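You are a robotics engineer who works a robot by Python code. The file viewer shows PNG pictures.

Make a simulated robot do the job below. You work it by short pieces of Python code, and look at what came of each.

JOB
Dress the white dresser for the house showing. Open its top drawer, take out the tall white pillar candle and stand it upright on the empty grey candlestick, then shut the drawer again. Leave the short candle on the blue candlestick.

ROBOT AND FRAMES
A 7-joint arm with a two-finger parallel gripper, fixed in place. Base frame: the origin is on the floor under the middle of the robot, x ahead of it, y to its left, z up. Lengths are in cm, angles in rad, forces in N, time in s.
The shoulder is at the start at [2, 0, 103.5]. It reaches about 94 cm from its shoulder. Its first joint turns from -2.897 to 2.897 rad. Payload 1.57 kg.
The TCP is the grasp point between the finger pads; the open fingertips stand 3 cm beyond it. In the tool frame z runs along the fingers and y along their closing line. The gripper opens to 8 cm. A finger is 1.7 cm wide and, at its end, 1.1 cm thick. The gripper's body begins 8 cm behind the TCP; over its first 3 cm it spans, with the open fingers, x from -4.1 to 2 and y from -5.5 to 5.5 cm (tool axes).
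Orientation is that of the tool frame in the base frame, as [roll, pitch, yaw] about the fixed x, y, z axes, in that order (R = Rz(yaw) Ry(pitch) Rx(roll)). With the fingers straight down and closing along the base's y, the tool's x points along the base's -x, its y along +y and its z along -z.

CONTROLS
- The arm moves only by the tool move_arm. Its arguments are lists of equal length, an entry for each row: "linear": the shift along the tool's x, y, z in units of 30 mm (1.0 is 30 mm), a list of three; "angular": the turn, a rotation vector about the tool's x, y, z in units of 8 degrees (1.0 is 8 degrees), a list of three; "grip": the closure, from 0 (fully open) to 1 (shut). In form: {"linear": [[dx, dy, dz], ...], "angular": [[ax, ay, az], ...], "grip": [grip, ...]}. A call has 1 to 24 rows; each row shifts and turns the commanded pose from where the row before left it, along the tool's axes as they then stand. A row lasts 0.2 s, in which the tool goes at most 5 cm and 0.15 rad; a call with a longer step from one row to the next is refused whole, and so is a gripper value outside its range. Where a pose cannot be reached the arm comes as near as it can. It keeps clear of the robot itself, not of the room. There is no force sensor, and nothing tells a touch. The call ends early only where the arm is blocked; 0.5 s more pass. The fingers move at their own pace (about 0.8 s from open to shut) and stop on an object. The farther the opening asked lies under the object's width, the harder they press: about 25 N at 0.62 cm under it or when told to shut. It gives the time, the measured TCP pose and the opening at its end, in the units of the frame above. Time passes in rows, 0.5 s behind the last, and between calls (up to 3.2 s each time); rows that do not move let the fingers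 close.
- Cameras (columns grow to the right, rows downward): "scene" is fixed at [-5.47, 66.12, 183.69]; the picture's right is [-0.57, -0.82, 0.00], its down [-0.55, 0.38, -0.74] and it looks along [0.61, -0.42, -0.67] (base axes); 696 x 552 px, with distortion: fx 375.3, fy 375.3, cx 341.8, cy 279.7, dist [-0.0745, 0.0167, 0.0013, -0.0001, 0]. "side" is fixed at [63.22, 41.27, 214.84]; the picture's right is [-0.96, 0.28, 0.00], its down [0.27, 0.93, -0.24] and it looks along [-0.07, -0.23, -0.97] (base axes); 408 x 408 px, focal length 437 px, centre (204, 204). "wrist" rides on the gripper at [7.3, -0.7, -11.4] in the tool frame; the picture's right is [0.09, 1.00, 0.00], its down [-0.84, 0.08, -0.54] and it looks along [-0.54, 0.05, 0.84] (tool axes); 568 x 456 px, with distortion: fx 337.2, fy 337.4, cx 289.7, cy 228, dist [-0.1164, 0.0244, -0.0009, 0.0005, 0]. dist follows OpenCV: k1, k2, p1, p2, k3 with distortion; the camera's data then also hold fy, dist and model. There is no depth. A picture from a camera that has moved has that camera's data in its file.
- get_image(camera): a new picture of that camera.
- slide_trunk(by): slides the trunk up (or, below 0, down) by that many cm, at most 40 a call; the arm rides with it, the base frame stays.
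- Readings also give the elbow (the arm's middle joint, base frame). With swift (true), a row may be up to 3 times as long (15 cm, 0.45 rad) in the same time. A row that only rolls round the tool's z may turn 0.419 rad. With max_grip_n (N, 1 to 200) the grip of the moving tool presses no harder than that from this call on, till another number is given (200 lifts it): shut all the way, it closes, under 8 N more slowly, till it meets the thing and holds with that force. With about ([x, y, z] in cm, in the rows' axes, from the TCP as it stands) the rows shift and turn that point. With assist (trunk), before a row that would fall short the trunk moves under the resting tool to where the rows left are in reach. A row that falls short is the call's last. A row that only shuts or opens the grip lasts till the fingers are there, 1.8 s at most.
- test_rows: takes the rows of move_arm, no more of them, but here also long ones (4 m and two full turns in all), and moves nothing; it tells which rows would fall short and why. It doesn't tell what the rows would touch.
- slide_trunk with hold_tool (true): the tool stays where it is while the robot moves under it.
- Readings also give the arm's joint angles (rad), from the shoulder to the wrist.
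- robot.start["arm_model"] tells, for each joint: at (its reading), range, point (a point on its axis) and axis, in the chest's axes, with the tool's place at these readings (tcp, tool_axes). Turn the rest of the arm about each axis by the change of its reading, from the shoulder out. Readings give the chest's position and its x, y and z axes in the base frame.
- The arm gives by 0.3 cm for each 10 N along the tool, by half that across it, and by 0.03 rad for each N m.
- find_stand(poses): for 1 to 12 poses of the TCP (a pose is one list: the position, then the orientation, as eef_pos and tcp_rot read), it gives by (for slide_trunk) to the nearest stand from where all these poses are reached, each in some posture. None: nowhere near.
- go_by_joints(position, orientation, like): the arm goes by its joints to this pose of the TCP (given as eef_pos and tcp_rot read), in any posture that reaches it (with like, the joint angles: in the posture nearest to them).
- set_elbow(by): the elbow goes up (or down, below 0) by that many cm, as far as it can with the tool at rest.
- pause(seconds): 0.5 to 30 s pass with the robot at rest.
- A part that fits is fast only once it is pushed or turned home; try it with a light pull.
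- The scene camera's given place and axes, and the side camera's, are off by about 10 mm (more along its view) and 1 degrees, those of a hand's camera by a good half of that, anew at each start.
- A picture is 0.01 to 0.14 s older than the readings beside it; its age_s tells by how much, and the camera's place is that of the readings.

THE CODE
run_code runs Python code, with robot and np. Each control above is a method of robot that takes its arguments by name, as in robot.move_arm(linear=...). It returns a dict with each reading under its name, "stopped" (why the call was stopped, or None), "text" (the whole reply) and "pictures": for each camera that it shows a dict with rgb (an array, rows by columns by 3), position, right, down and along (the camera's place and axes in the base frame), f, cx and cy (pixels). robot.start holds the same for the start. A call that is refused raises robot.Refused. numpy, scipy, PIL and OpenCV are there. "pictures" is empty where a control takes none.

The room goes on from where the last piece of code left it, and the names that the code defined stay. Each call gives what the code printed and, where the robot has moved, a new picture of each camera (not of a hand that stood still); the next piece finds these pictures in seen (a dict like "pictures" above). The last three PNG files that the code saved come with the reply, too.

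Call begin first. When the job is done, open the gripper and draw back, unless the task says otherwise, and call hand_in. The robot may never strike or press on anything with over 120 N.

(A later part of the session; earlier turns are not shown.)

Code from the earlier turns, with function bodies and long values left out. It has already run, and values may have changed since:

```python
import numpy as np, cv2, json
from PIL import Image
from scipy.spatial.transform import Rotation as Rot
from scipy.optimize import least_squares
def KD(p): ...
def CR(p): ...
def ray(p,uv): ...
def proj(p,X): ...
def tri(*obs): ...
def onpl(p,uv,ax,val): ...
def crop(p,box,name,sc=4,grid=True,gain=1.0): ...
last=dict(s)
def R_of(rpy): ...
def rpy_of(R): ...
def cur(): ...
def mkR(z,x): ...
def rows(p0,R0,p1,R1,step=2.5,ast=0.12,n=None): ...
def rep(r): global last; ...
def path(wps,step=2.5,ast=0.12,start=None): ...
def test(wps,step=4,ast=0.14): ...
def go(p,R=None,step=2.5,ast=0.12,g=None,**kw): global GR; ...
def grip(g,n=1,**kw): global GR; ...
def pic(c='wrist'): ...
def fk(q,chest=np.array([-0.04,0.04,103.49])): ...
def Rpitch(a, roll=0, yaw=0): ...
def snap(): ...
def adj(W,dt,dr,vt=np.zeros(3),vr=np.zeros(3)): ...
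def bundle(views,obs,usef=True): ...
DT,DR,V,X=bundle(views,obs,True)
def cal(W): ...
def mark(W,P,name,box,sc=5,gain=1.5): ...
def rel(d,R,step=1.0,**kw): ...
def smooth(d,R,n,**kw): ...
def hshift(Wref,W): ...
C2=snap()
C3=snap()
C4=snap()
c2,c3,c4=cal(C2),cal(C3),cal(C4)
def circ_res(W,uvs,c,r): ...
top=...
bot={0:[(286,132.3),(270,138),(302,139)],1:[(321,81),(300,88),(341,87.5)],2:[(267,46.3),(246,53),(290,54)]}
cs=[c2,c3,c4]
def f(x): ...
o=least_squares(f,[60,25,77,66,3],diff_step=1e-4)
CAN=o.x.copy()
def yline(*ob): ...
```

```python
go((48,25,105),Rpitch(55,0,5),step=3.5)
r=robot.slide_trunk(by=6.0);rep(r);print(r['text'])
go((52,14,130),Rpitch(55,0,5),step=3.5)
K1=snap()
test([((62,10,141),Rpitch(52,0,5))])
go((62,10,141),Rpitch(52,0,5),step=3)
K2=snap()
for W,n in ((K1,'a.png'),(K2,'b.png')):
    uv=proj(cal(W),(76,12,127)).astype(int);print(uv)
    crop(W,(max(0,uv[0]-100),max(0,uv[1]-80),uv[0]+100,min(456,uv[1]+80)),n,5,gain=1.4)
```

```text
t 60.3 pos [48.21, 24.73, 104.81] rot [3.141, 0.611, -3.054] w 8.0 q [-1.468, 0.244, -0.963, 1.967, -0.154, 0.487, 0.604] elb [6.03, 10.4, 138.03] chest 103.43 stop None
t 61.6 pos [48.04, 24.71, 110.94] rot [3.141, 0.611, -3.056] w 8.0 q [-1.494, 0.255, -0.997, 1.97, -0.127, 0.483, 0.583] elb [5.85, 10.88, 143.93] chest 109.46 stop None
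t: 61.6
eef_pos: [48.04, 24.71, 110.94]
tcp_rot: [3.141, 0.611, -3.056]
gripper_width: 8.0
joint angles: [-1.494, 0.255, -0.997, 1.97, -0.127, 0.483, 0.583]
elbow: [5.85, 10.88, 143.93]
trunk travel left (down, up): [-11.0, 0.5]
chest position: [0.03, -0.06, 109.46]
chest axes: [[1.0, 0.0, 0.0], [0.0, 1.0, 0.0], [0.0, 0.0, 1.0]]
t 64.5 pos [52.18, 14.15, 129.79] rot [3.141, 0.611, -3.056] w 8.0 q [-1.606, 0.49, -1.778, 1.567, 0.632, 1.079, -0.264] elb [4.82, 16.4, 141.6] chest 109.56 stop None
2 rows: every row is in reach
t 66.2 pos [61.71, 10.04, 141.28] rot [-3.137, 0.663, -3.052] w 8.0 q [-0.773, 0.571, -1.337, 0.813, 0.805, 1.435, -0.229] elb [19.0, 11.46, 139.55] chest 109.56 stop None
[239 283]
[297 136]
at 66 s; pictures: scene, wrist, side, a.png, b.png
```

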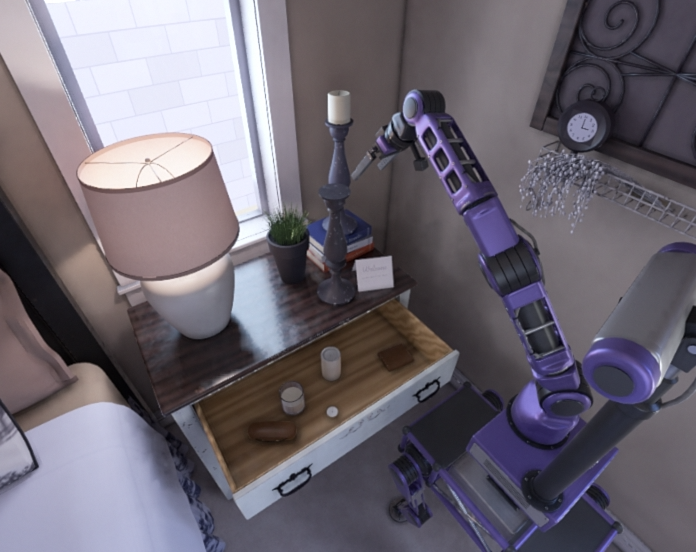

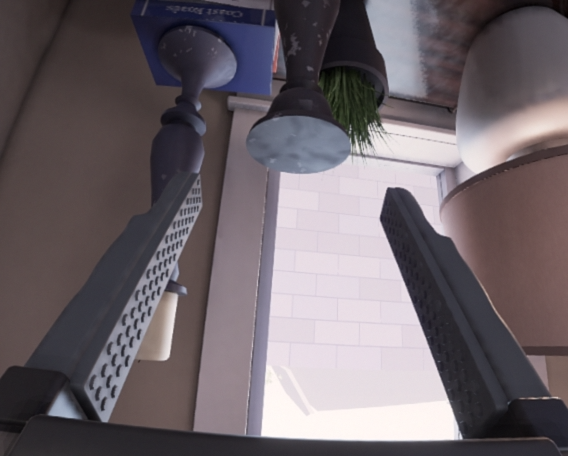

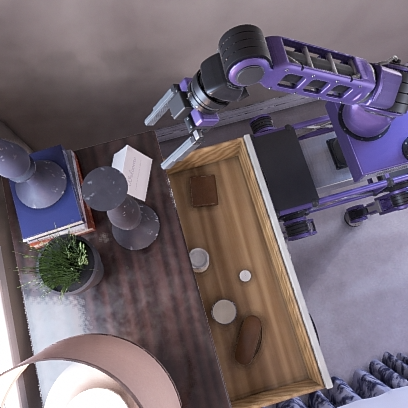

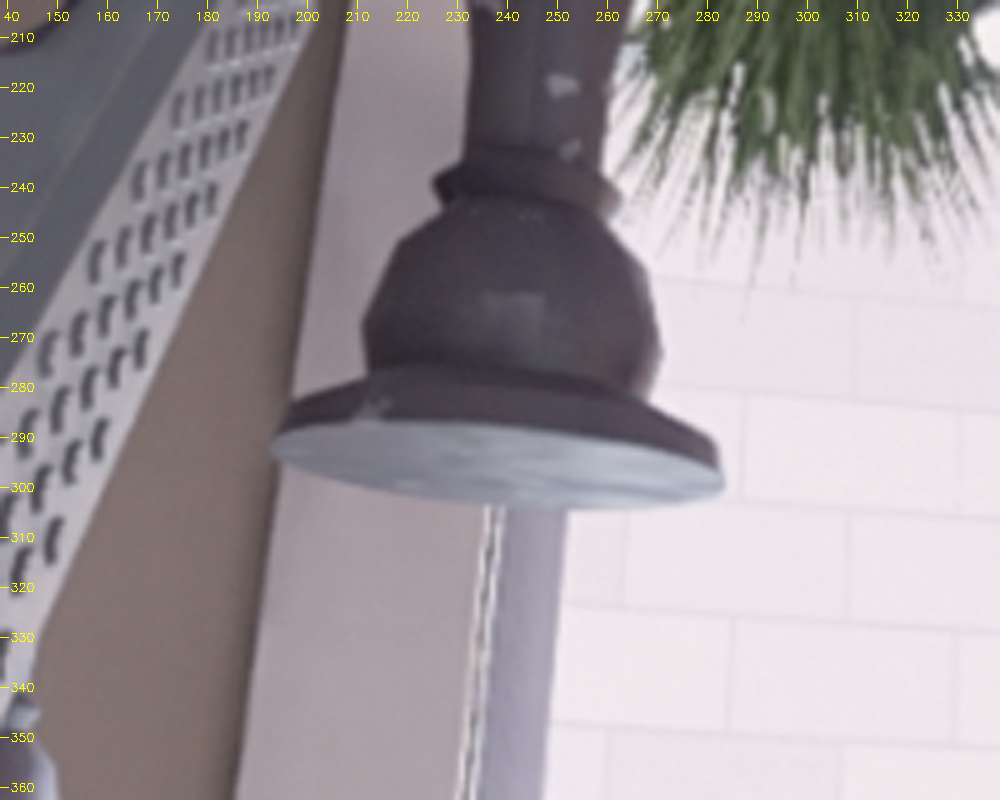

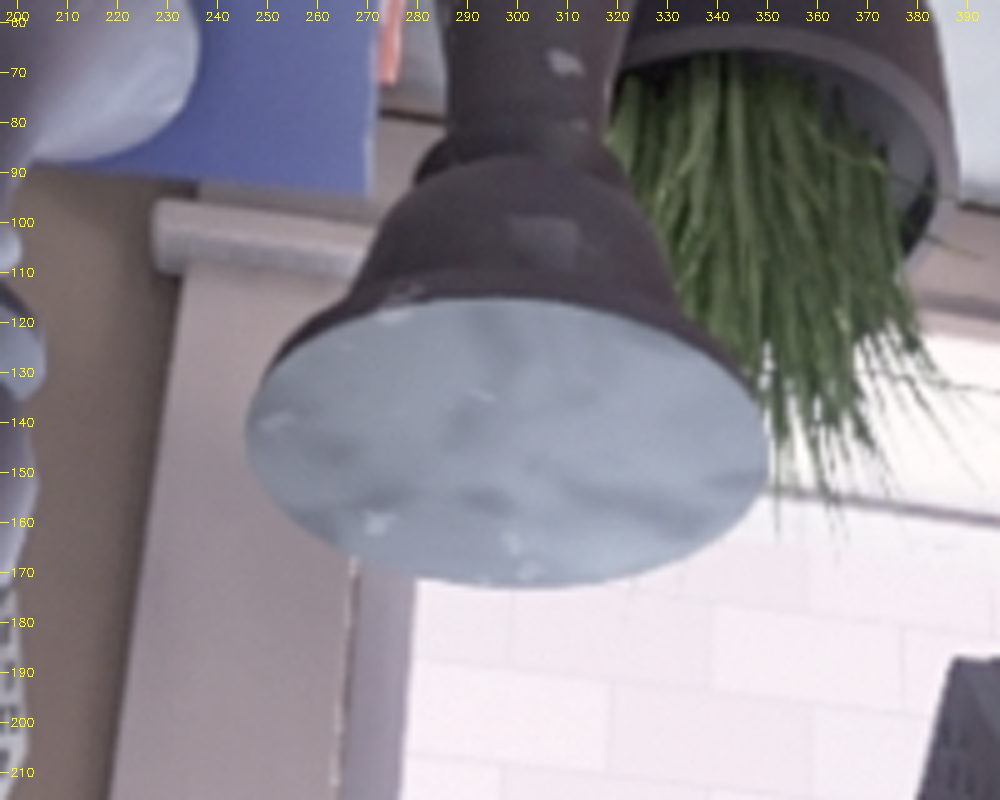

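```python
go((63,20,137),Rpitch(48,0,-22),step=3)
K3=snap()
uv=proj(cal(K3),(76,12,128)).astype(int);print(uv)
crop(K3,(max(0,uv[0]-100),max(0,uv[1]-80),uv[0]+100,min(456,uv[1]+80)),'a.png',5,gain=1.4)
ks=[cal(K1),cal(K2)]
rim=[[(193,291.5),(283.5,299),(235,287.2),(238,303.3),(260,304),(260,290.3)],[(245.5,141),(350.5,146.5),(298,115),(300,173.5),(265,166),(335,165.5),(330,122.5),(262,123)]]
def f(x):
    r=[]
    for W,u in zip(ks,rim): r+=circ_res(W,u,x[:3],x[3])
    return r
o=least_squares(f,[76,12,128,4.5],diff_step=1e-4);print(o.x,np.round(o.fun,1))
ST=o.x.copy()
for a in (20,25,30,35,40):
    print(a,end=' ');test([((62,10,140),Rpitch(a,0,9)),((ST[0],ST[1],ST[2]+9),Rpitch(a,0,9)),((ST[0],ST[1],ST[2]+6.5),Rpitch(a,0,9))])
```

```text
t 67.5 pos [63.15, 19.93, 136.98] rot [3.137, 0.735, 2.756] w 8.0 q [-0.935, 0.82, -1.531, 0.675, 0.691, 1.447, 0.429] elb [20.32, 19.14, 134.13] chest 109.72 stop None
[256 171]
[ 75.75  12.07 128.38   4.63] [ 0.1  0.4 -0.   0.   0.2  0.  -0.2 -0.4 -0.4 -0.3 -0.5  0.6 -0.3  0.9]
20 4 rows: every row is in reach
25 4 rows: every row is in reach
30 4 rows: every row is in reach
35 4 rows: every row is in reach
40 4 rows: every row is in reach
at 67 s; pictures: scene, wrist, side, a.png
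```

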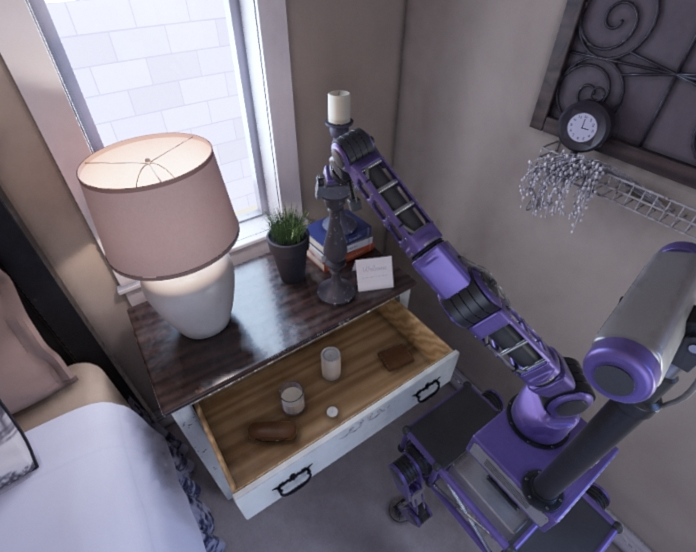

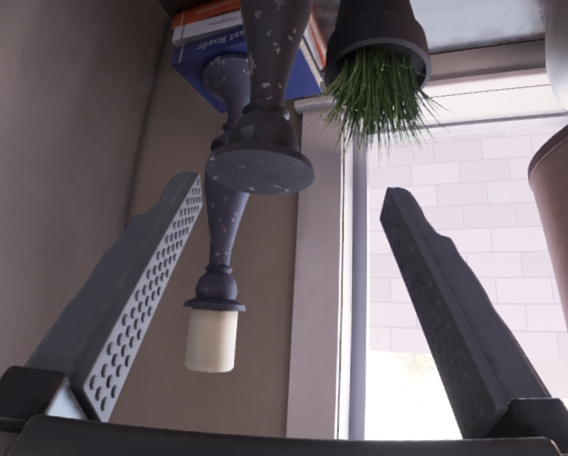

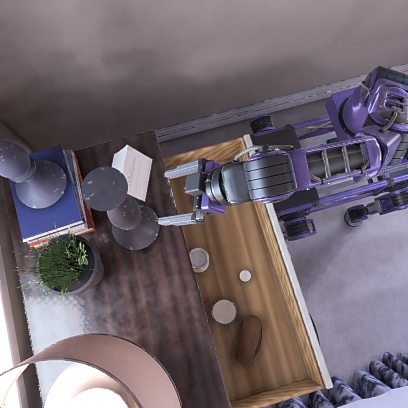

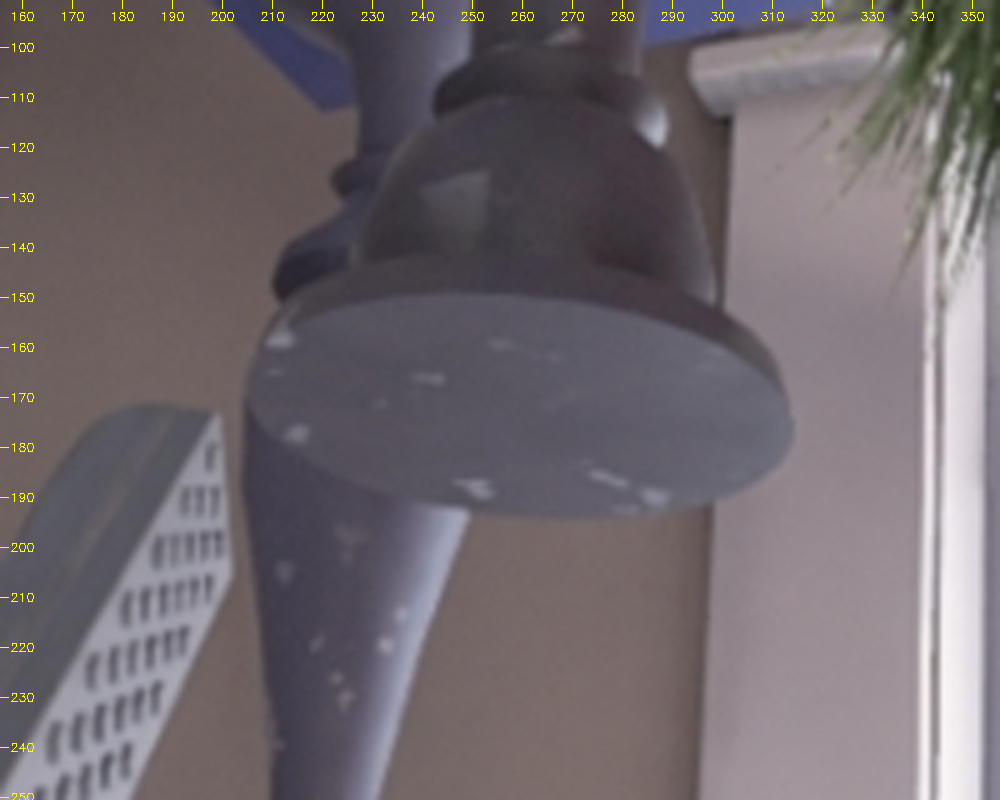

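```python
ks.append(cal(K3));rim.append([(204.7,167),(314.3,176),(255,149),(267,194.3),(230,188),(300,189),(290,154.5),(225,152)])
o=least_squares(f,ST,diff_step=1e-4);print(o.x,np.round(o.fun,1));ST=o.x.copy()
Rc=Rpitch(35,0,15)
PC=np.array([CAN[0],CAN[1],71.3])
test([((52,22,130),Rpitch(48,0,5)),((52,23,100),Rc),((55,23.4,88),Rc),(PC-7*Rc[:,2],Rc),(PC,Rc)])
go((52,22,130),Rpitch(48,0,5),step=3)
go((52,23,112),Rpitch(42,0,10),step=3)
go((52,23,98),Rc,step=2.5)
```

```text
[ 76.12  12.15 128.23   4.7 ] [-0.9  1.   0.9 -0.7 -0.4  1.1 -0.6 -0.1 -1.4  0.5  0.1  1.5 -1.  -0.
  1.3 -1.   0.6 -0.3 -0.1  0.4 -1.   1.6]
7 rows: every row is in reach
t 68.9 pos [51.89, 21.85, 130.18] rot [3.14, 0.731, -3.049] w 8.0 q [-1.735, 0.574, -1.78, 1.578, 0.654, 0.953, -0.134] elb [2.5, 19.04, 140.12] chest 109.4 stop None
t 70.9 pos [51.84, 23.29, 112.0] rot [-3.137, 0.839, -2.973] w 8.0 q [-1.709, 0.492, -1.417, 2.056, 0.979, 0.265, -0.504] elb [2.99, 17.94, 141.05] chest 109.45 stop None
t 72.7 pos [52.18, 22.95, 97.92] rot [3.132, 0.962, -2.881] w 8.0 q [-0.625, 0.436, -0.133, 2.253, 0.33, -0.51, -0.103] elb [17.29, 10.2, 140.5] chest 109.45 stop None
at 73 s; pictures: scene, wrist, side
```

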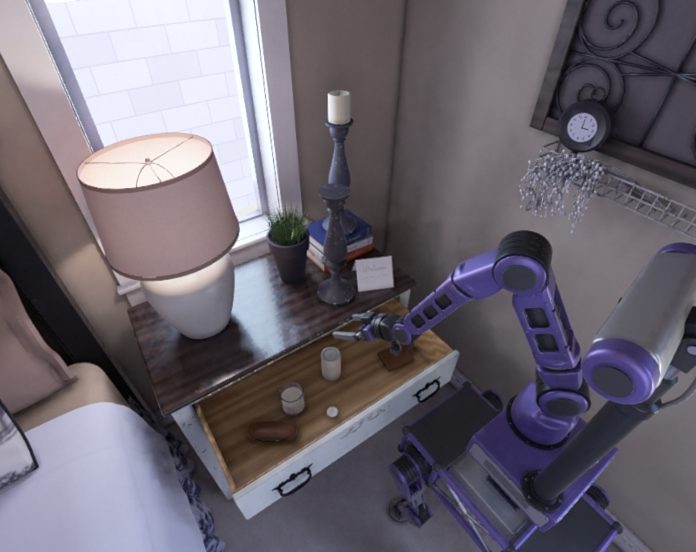

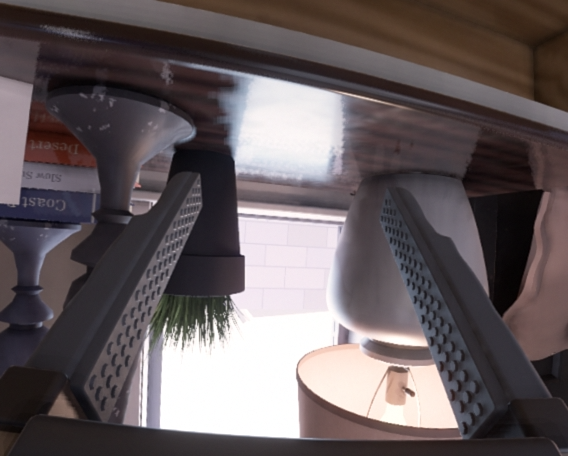

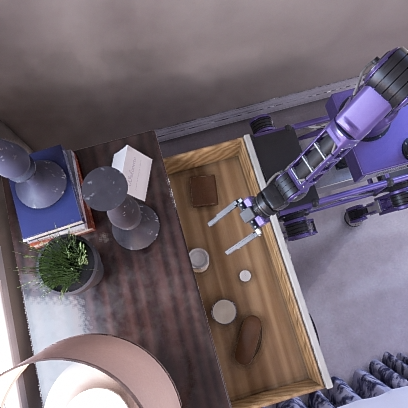

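```python
go((55.8,23.6,86),Rc,step=2.5)
go(PC-6*Rc[:,2],Rc,step=1.5)
G1=snap()
t=np.linspace(0,2*np.pi,24,endpoint=False)
def ring(c,r): return np.array(c)+r*np.c_[np.cos(t),np.sin(t),0*t]
mark(G1,np.vstack([ring((CAN[0],CAN[1],CAN[2]),CAN[4]),ring((CAN[0],CAN[1],CAN[3]),CAN[4])]),'a.png',(0,0,568,456),2)
print(fk(last['joint angles'],np.array([0,0,last['chest position'][2]])))
```

```text
t 74.2 pos [55.81, 23.31, 85.96] rot [-3.137, 0.965, -2.879] w 8.0 q [-0.55, 0.808, -0.08, 2.087, 0.246, -0.712, -0.007] elb [26.45, 14.7, 131.7] chest 109.45 stop None
t 76.1 pos [56.13, 23.8, 74.72] rot [-3.14, 0.954, -2.882] w 8.0 q [-0.534, 1.112, -0.056, 1.925, 0.236, -0.84, 0.028] elb [31.07, 16.8, 121.94] chest 109.45 stop None
(array([56.19, 23.77, 74.78]), array([[-0.56, -0.26,  0.79],
       [-0.15,  0.97,  0.21],
       [-0.82, -0.  , -0.58]]), array([[  2.  ,   0.  ,  94.45],
       [  2.  ,   0.  , 109.45],
       [ 10.33,   4.92, 114.23],
       [ 31.26,  17.06, 122.17],
       [ 35.68,  18.91, 111.42],
       [ 38.44,  19.1 ,  87.79],
       [ 43.96,  20.55,  83.74]]))
at 76 s; pictures: scene, wrist, side, a.png
```

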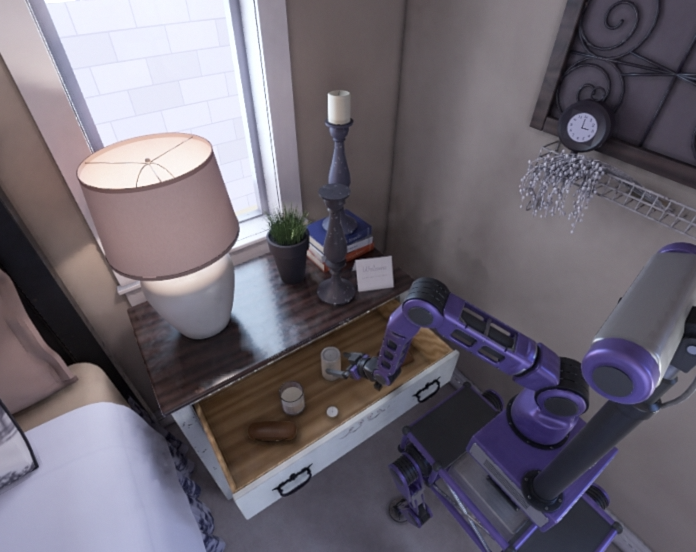

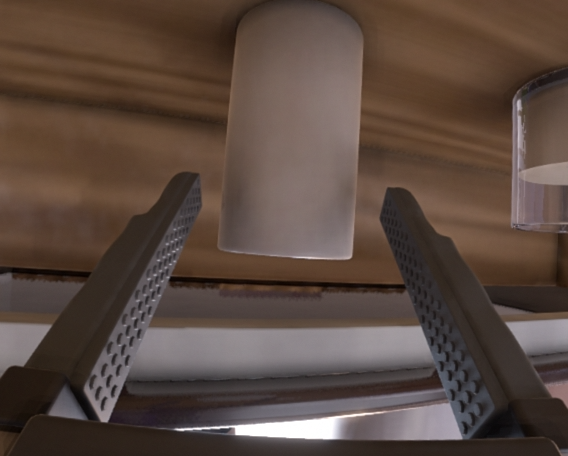

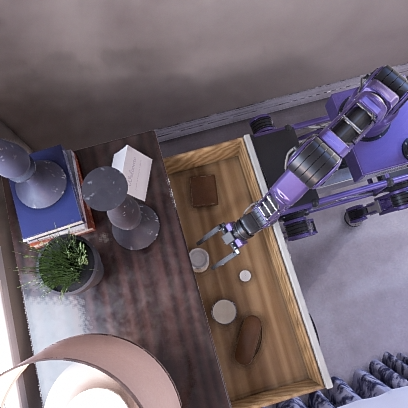

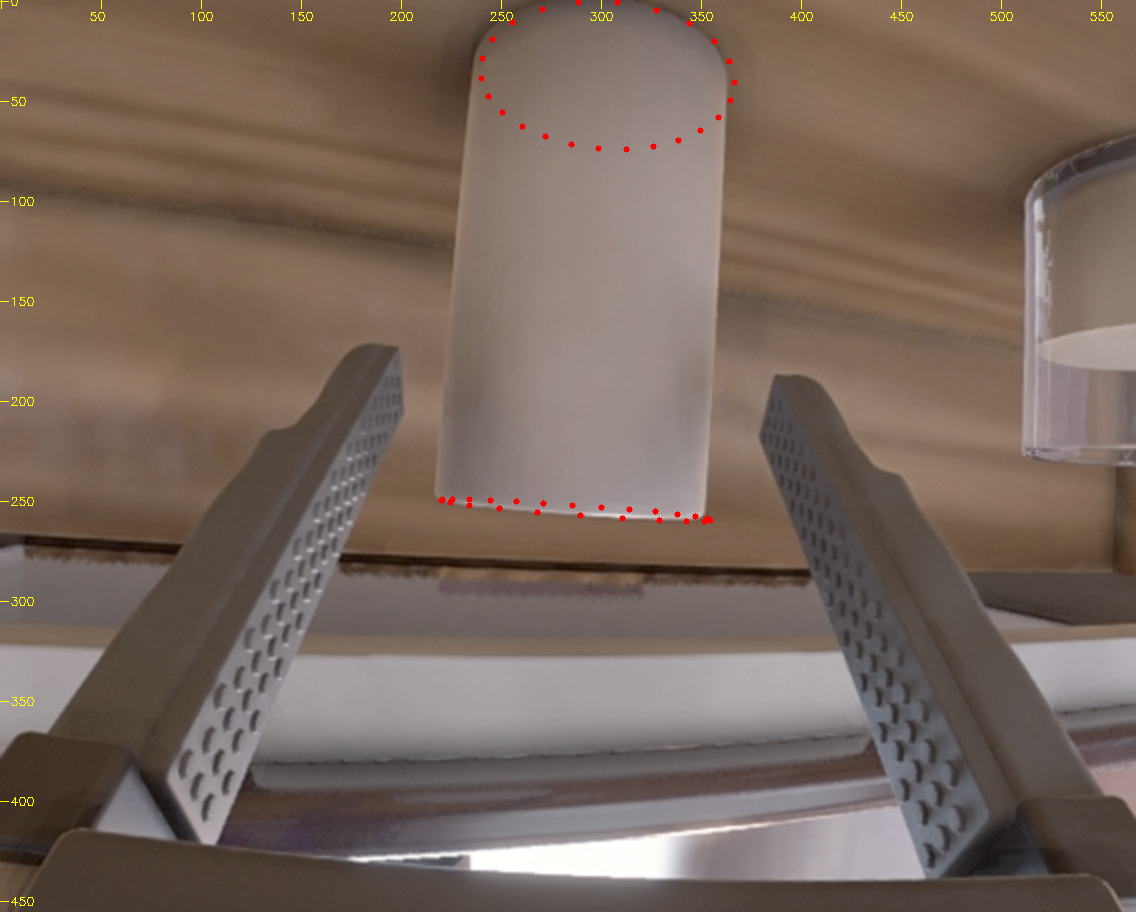

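```python
PC=np.array([CAN[0]+0.03,CAN[1]-0.15,70.4])
go(PC-2.5*Rc[:,2]+[0,0,0.6],Rc,step=1.0)
G2=snap()
go(PC,Rc,step=0.8)
G3=snap()
Image.fromarray(G2['rgb']).save('b.png')
mark(G3,np.vstack([ring((PC[0],PC[1],CAN[2]),CAN[4]),ring((PC[0],PC[1],CAN[3]),CAN[4])]),'a.png',(0,0,568,456),2)
```

```text
t 77.4 pos [59.05, 24.29, 72.64] rot [-3.141, 0.952, -2.873] w 8.0 q [-0.513, 1.19, -0.059, 1.792, 0.213, -0.787, 0.023] elb [32.48, 17.04, 119.53] chest 109.45 stop None
t 78.7 pos [60.83, 25.1, 70.28] rot [-3.14, 0.966, -2.881] w 8.0 q [-0.515, 1.272, -0.063, 1.677, 0.234, -0.764, 0.014] elb [32.71, 17.28, 116.62] chest 109.45 stop None
at 79 s; pictures: scene, wrist, side, b.png, a.png
```

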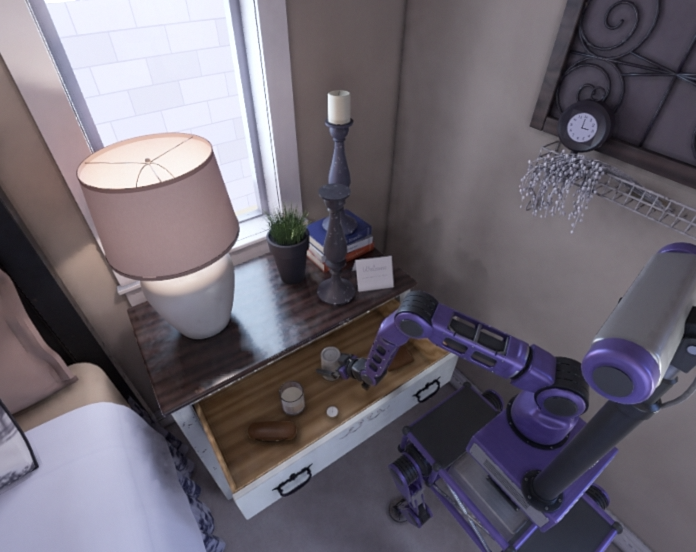

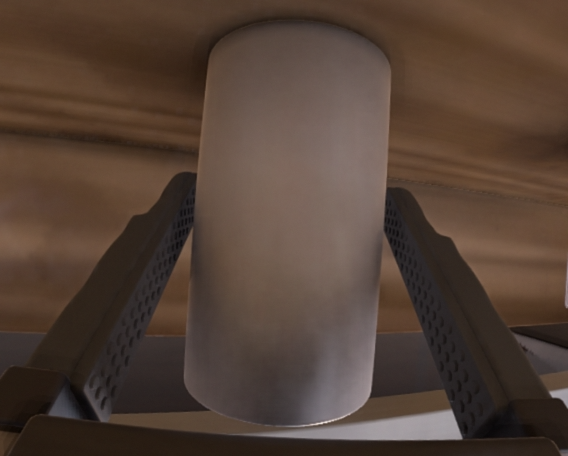

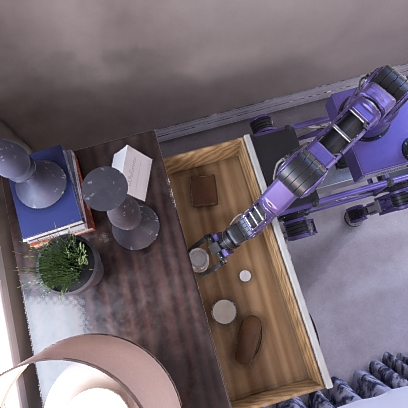

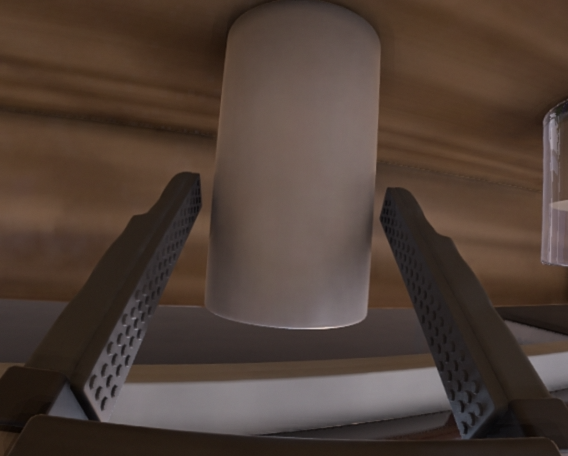

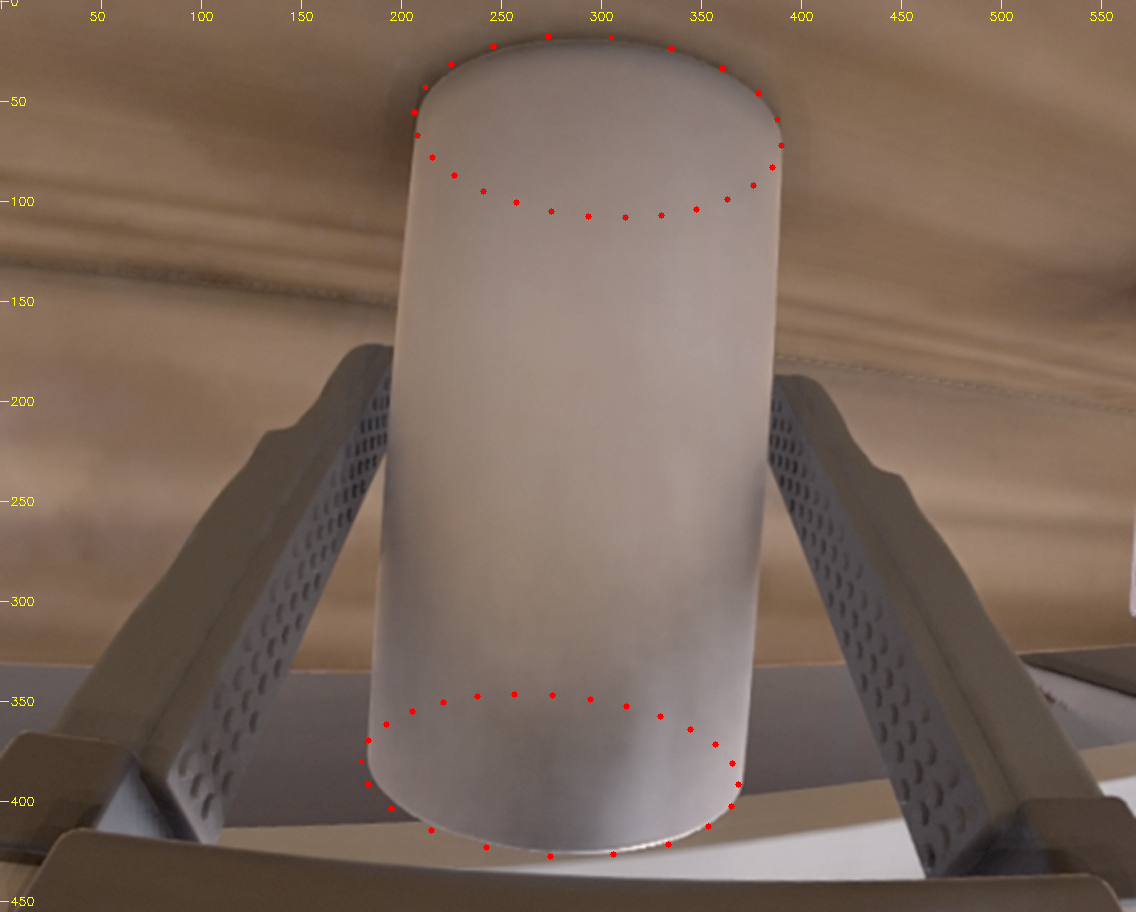

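```python
grip(0.1)
grip(1.0)
G4=snap()
smooth((-0.5,0,2),Rc,5)
G5=snap()
smooth((-3.5,0,4),Rc,6)
G6=snap()
Image.fromarray(np.hstack([G4['rgb'],G5['rgb']])).save('a.png')
```

```text
t 79.2 pos [60.79, 25.11, 70.26] rot [-3.14, 0.966, -2.881] w 7.19 q [-0.515, 1.272, -0.063, 1.679, 0.236, -0.766, 0.014] elb [32.8, 17.28, 116.59] chest 109.44 stop None
t 80.3 pos [60.79, 25.1, 70.26] rot [-3.141, 0.966, -2.881] w 6.44 q [-0.513, 1.272, -0.061, 1.679, 0.234, -0.766, 0.014] elb [33.05, 17.12, 116.65] chest 109.44 stop None
t 81.6 pos [60.52, 25.15, 72.23] rot [-3.141, 0.966, -2.881] w 6.44 q [-0.518, 1.216, -0.063, 1.731, 0.237, -0.763, 0.012] elb [32.65, 17.1, 118.59] chest 109.44 stop None
t 83.2 pos [56.94, 24.92, 76.25] rot [-3.14, 0.966, -2.881] w 6.44 q [-0.56, 1.086, -0.066, 1.911, 0.264, -0.812, 0.021] elb [30.3, 17.47, 123.47] chest 109.41 stop None
at 83 s; pictures: scene, wrist, side, a.png
```

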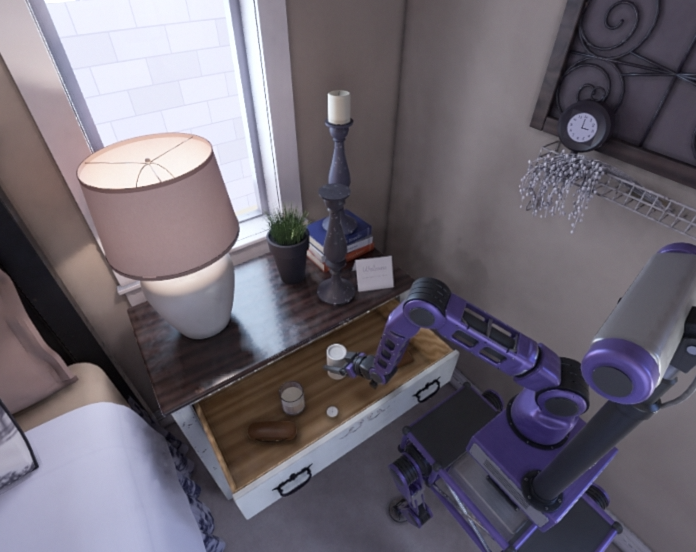

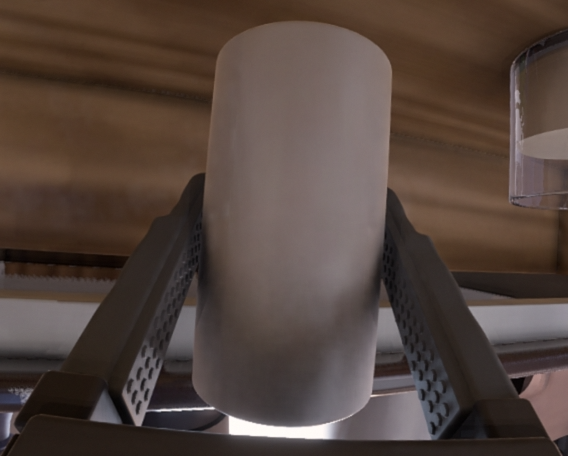

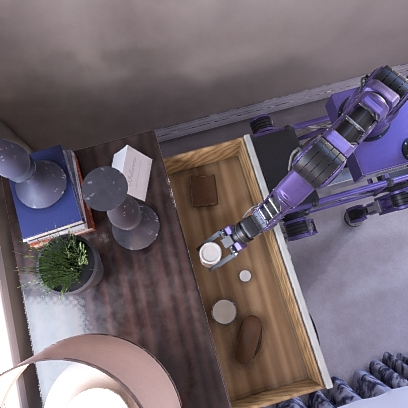

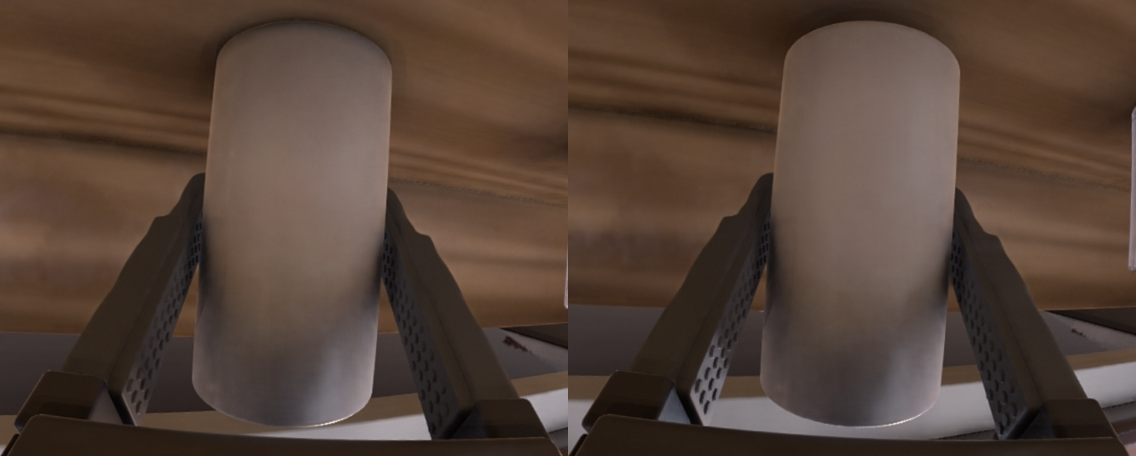

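```python
a=np.hstack([G3['rgb'][:,150:430],G4['rgb'][:,150:430],G6['rgb'][:,150:430]])
a=(255*(a/255.)**(1/1.5)).astype(np.uint8)
Image.fromarray(cv2.resize(a,None,fx=2,fy=2,interpolation=cv2.INTER_CUBIC)).save('a.png')
for W in (G3,G4,G5,G6):
    g=cv2.GaussianBlur(W['rgb'].astype(float)[:,:,2],(0,0),0.8)
    out=[]
    for v in (80,120,160):
        d=np.diff(g[v]);out.append((180+np.argmax(d[180:240]),360+np.argmin(d[360:420])))
    print([(int(a),int(b),int(b-a)) for a,b in out])
crop(seen['side'],(180,225,250,285),'b.png',12)
```

```text
[(205, 390, 185), (201, 388, 187), (197, 387, 190)]
[(213, 391, 178), (210, 390, 180), (206, 388, 182)]
[(213, 391, 178), (210, 389, 179), (206, 388, 182)]
[(213, 391, 178), (210, 390, 180), (206, 388, 182)]
at 83 s; pictures: a.png, b.png
```

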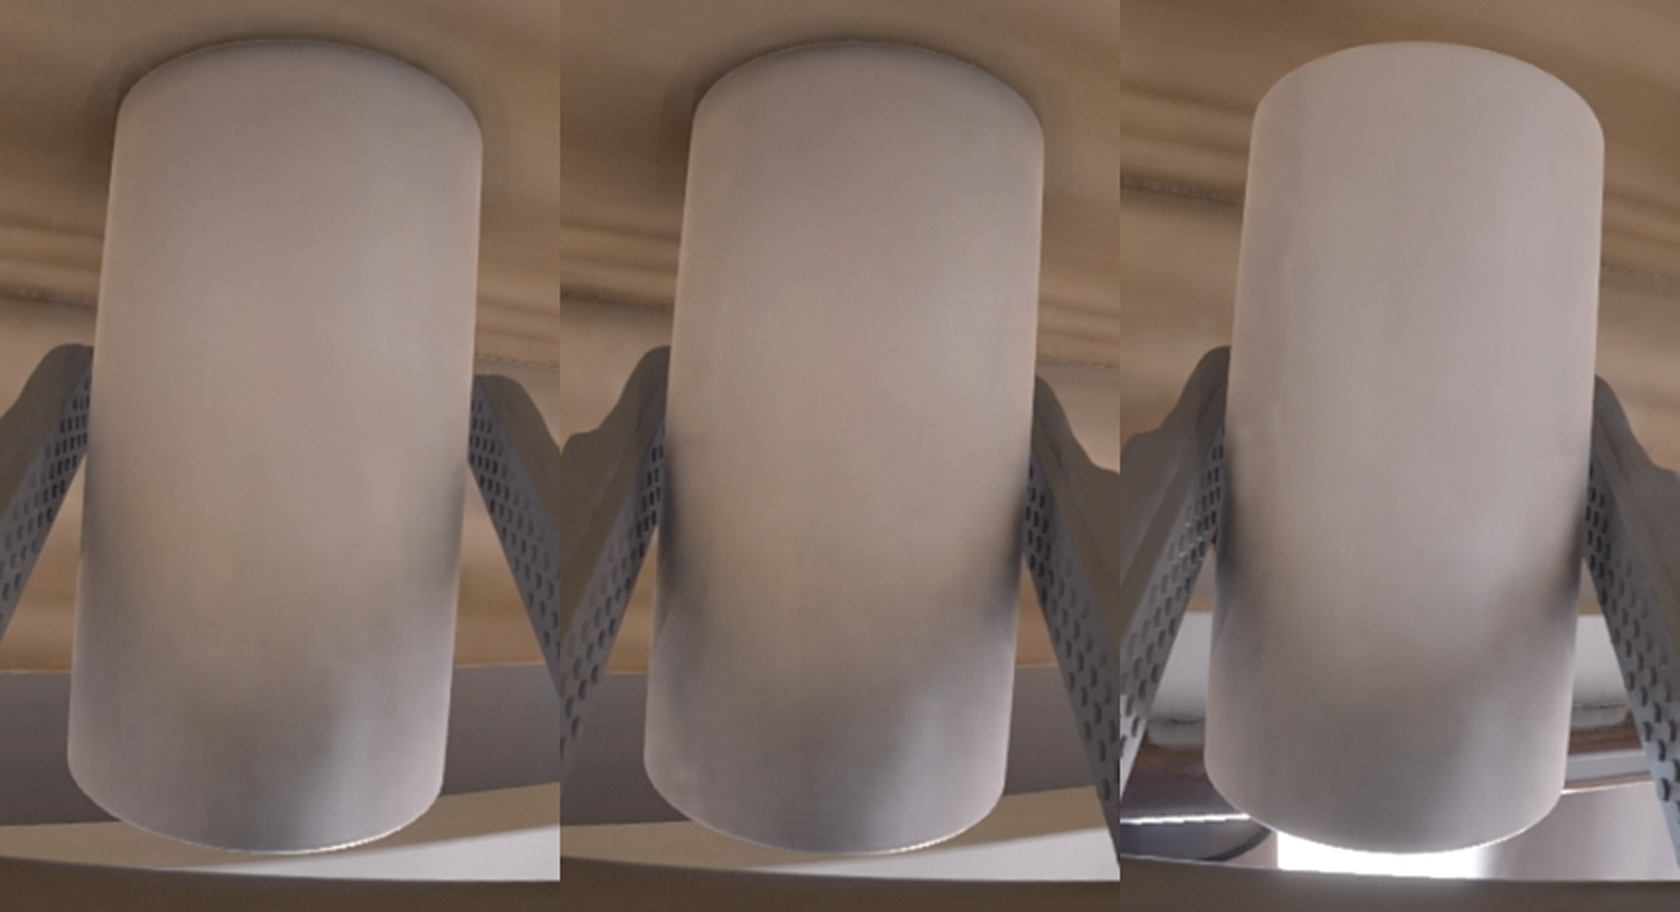

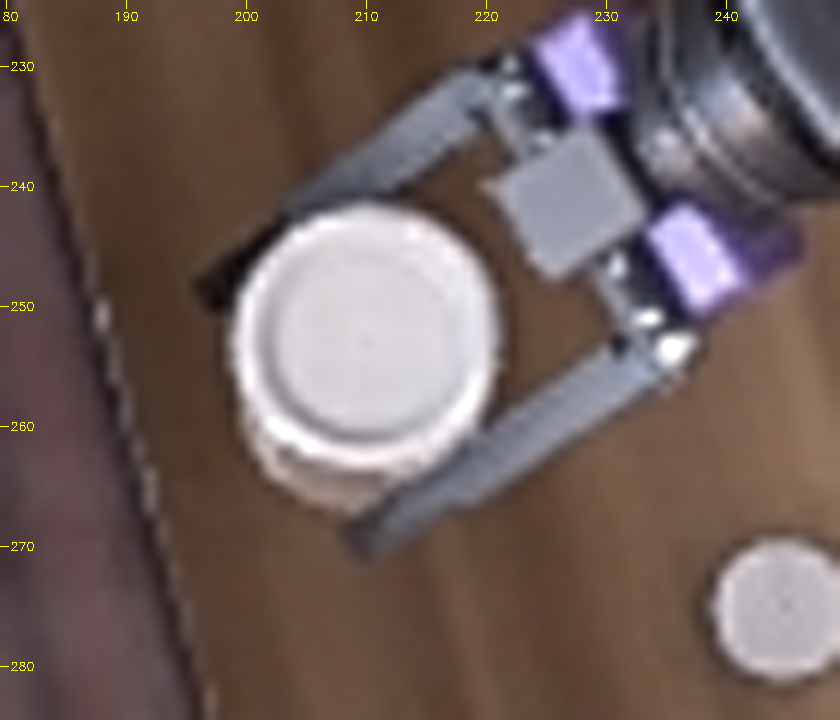

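```python
Rp=Rpitch(35,0,10)
test([((56,24.5,98),Rc),((57,22,120),Rc),((60,12,138),Rp),((ST[0],ST[1],136.5),Rp),((ST[0],ST[1],134),Rp)])
go((56,24.5,98),Rc,step=2.0)
go((57,22,120),Rc,step=1.8)
```

```text
9 rows: every row is in reach
t 85.8 pos [55.91, 24.59, 97.8] rot [-3.137, 0.965, -2.881] w 6.44 q [-0.635, 0.511, -0.154, 2.117, 0.37, -0.449, -0.134] elb [18.98, 12.01, 139.39] chest 109.41 stop None
t 88.8 pos [57.18, 21.77, 120.12] rot [3.135, 0.959, -2.882] w 6.44 q [-1.422, 0.244, -1.138, 1.894, 0.538, 0.204, -0.326] elb [6.52, 9.44, 144.26] chest 109.41 stop None
at 89 s; pictures: scene, wrist, side
```

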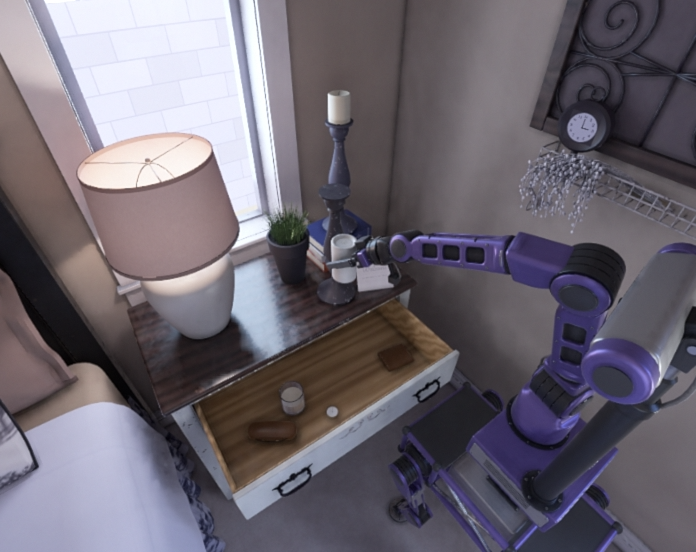

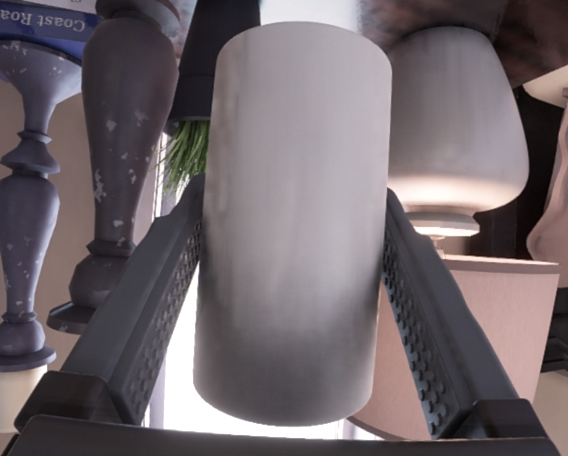

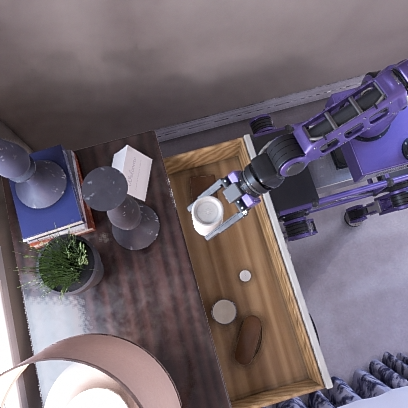

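```python
go((63,19,133),Rp,step=1.8)
H1=snap()
go((67,18,137.5),Rp,step=1.5)
H2=snap()
mark(H1,ring(ST[:3],ST[3]),'a.png',(60,60,260,220),5)
mark(H2,ring(ST[:3],ST[3]),'b.png',(60,0,260,160),5)
```

```text
t 91.0 pos [62.97, 19.18, 132.91] rot [-3.136, 0.961, -2.959] w 6.44 q [-1.236, 0.374, -1.196, 1.429, 0.504, 0.616, -0.197] elb [9.86, 12.59, 142.67] chest 109.41 stop None
t 93.0 pos [67.01, 17.94, 137.66] rot [3.136, 0.955, -2.972] w 6.44 q [-0.949, 0.48, -1.077, 1.119, 0.609, 0.822, -0.216] elb [15.02, 13.08, 140.76] chest 109.41 stop None
at 93 s; pictures: scene, wrist, side, a.png, b.png
```

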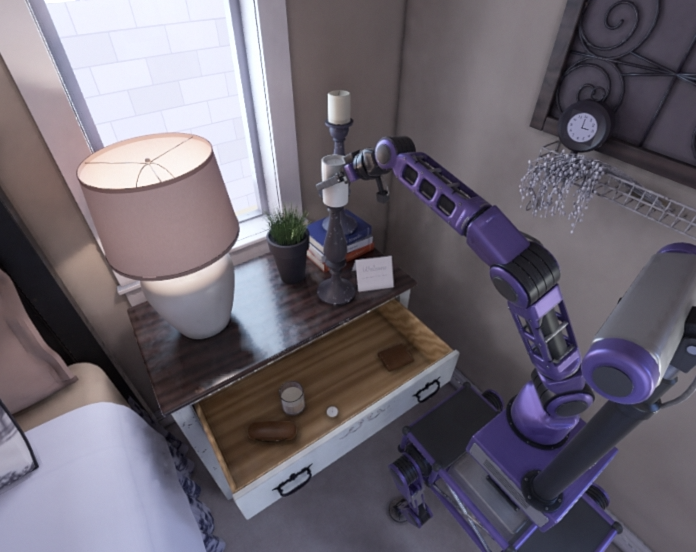

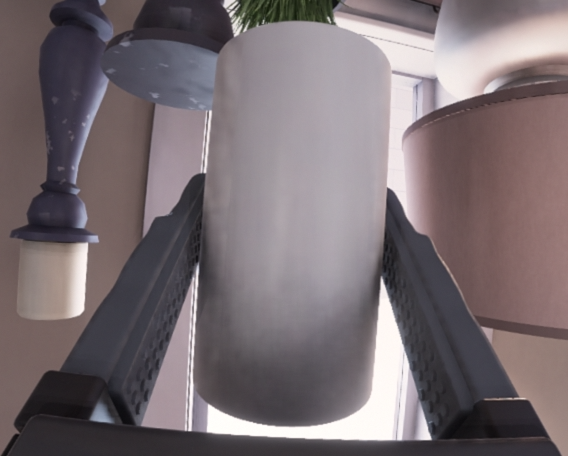

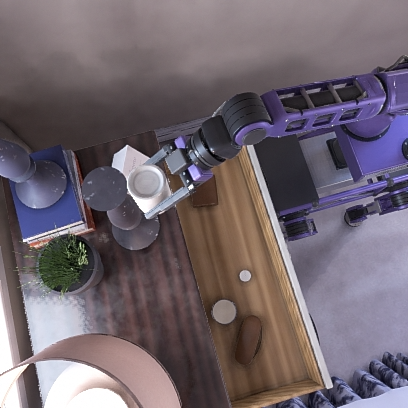

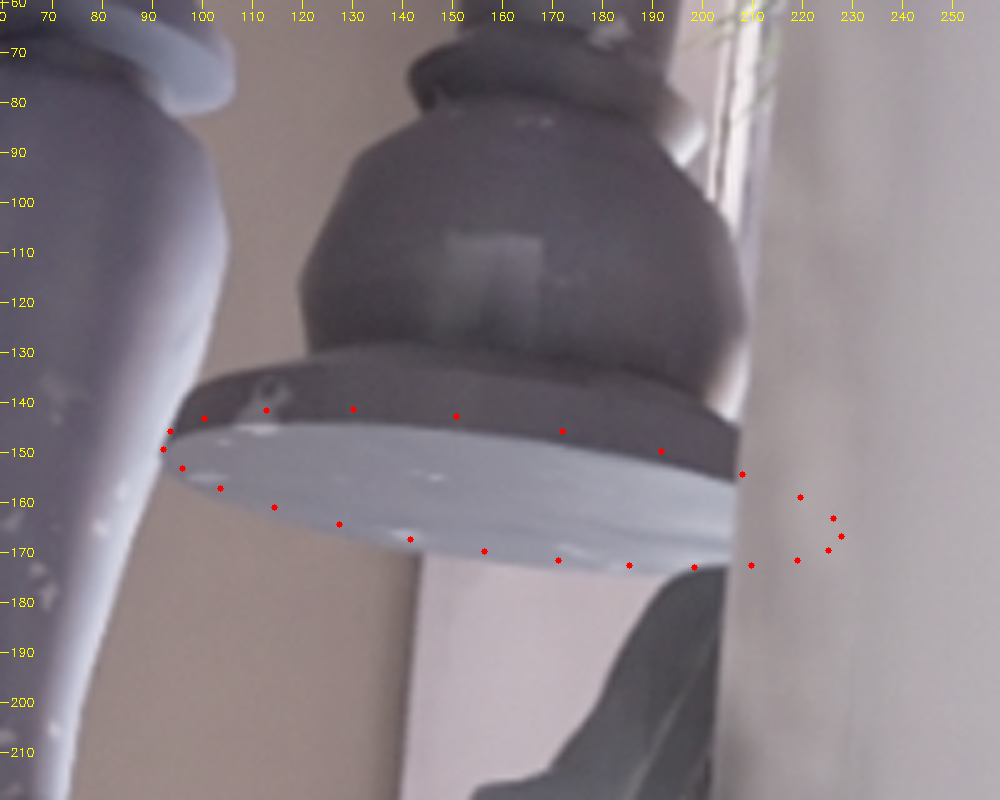

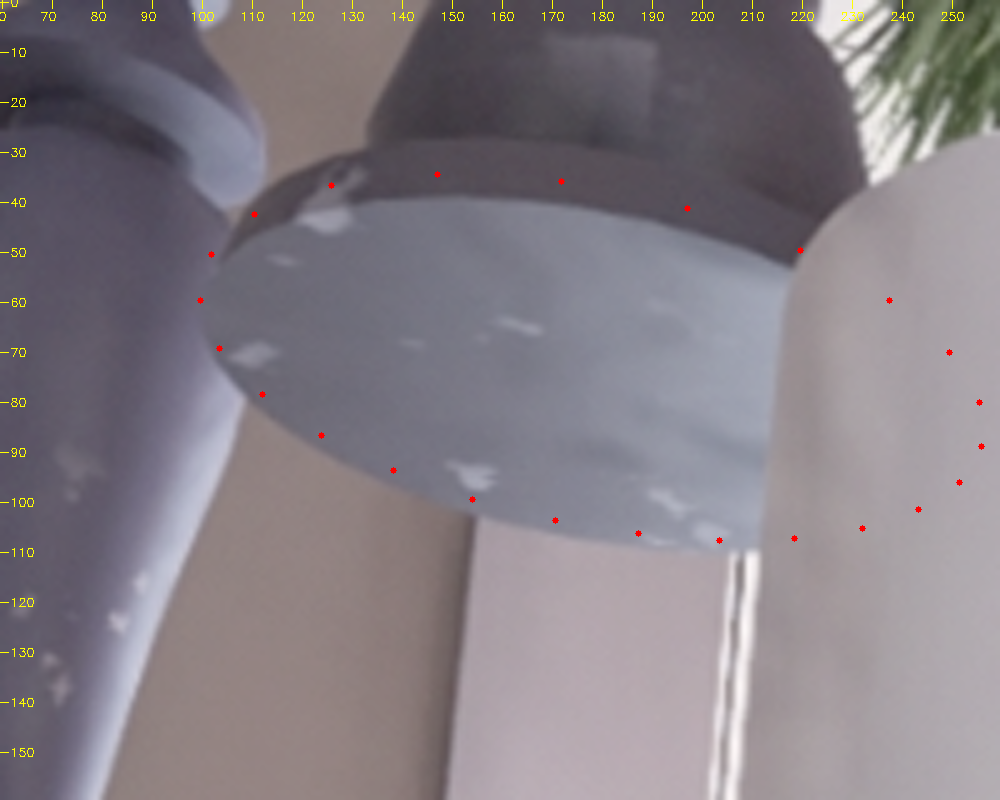

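```python
ks+= [cal(H1),cal(H2)]
rim+=[[(92,151),(130,144.3),(170,148.5),(205,156),(145,170.3),(185,174.5),(120,164.5)],[(99.7,62),(150,38.3),(185,42),(215,52),(130,92),(160,104),(205,109.5)]]
o=least_squares(f,ST,diff_step=1e-4);print(o.x,np.round(o.fun,1));ST=o.x.copy()
# candle in the tool frame, from its outline in G3 (standing on the drawer floor)
g3=cal(G3)
def f2(x):
    return circ_res(g3,[(299,19.5),(230,32),(360,33)],(x[0],x[1],x[2]),3.39)+circ_res(g3,[(290,427),(220,413.5),(345,417.5),(184,379),(371.5,394)],(x[0],x[1],x[2]+x[3]),3.39)+[(x[3]-11.33)/0.03]
o2=least_squares(f2,[60.9,25,64.3,11.33],diff_step=1e-4);print(o2.x,np.round(o2.fun,1))
p3,R3=G3['tool'];bt=R3.T@(o2.x[:3]-p3);bt[1]=0;ax_t=R3.T@np.array([0,0,1.]);print('base in tool',bt,'axis',ax_t,'world offs',R3@bt)
Rp2=Rot.from_euler('z',-5,degrees=True).as_matrix()@R3
PP=ST[:3]-Rp2@bt;print(PP)
go(PP+[0,0,2.3],Rp2,step=1.2)
H3=snap()
p,R=cur();print('base',p+R@bt,'axis',np.round(R@ax_t,3))
mark(H3,np.vstack([ring(ST[:3],ST[3]),ring(p+R@bt,3.39)]),'a.png',(150,0,450,160),4)
crop(pic('side'),(70,150,150,230),'b.png',10,gain=1.3)
crop(pic('scene'),(290,120,400,230),'c.png',8,gain=1.3)
```

```text
[ 76.05  12.15 128.37   4.67] [-0.8  0.9 -0.5  0.4  0.7 -0.4 -0.9 -0.3 -2.6  1.3  0.8  2.2 -2.1 -1.1
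  1.5 -1.7 -0.9  0.7  1.   1.2 -2.5  0.2 -0.1  0.7  0.8  0.4 -0.8 -0.4
 -0.3  0.1  1.8  1.4  2.  -0.5 -1.5 -0.6]
[60.98 24.98 64.28 11.33] [ 0.5 -0.6 -0.   0.4 -0.3 -0.2  0.   0.2 -0.1]
base in tool [4.88 0.   3.51] axis [-0.82 -0.   -0.57] world offs [ 0.11  0.02 -6.  ]
[ 75.94  12.14 134.37]
t 95.3 pos [75.92, 12.15, 136.7] rot [-3.134, 0.97, -2.963] w 6.44 q [-0.496, 0.698, -0.89, 0.719, 0.799, 0.942, -0.29] elb [25.15, 9.64, 135.67] chest 109.41 stop None
base [ 76.06  12.15 130.7 ] axis [-0.01  0.    1.  ]
at 95 s; pictures: scene, wrist, side, a.png, b.png, c.png
```

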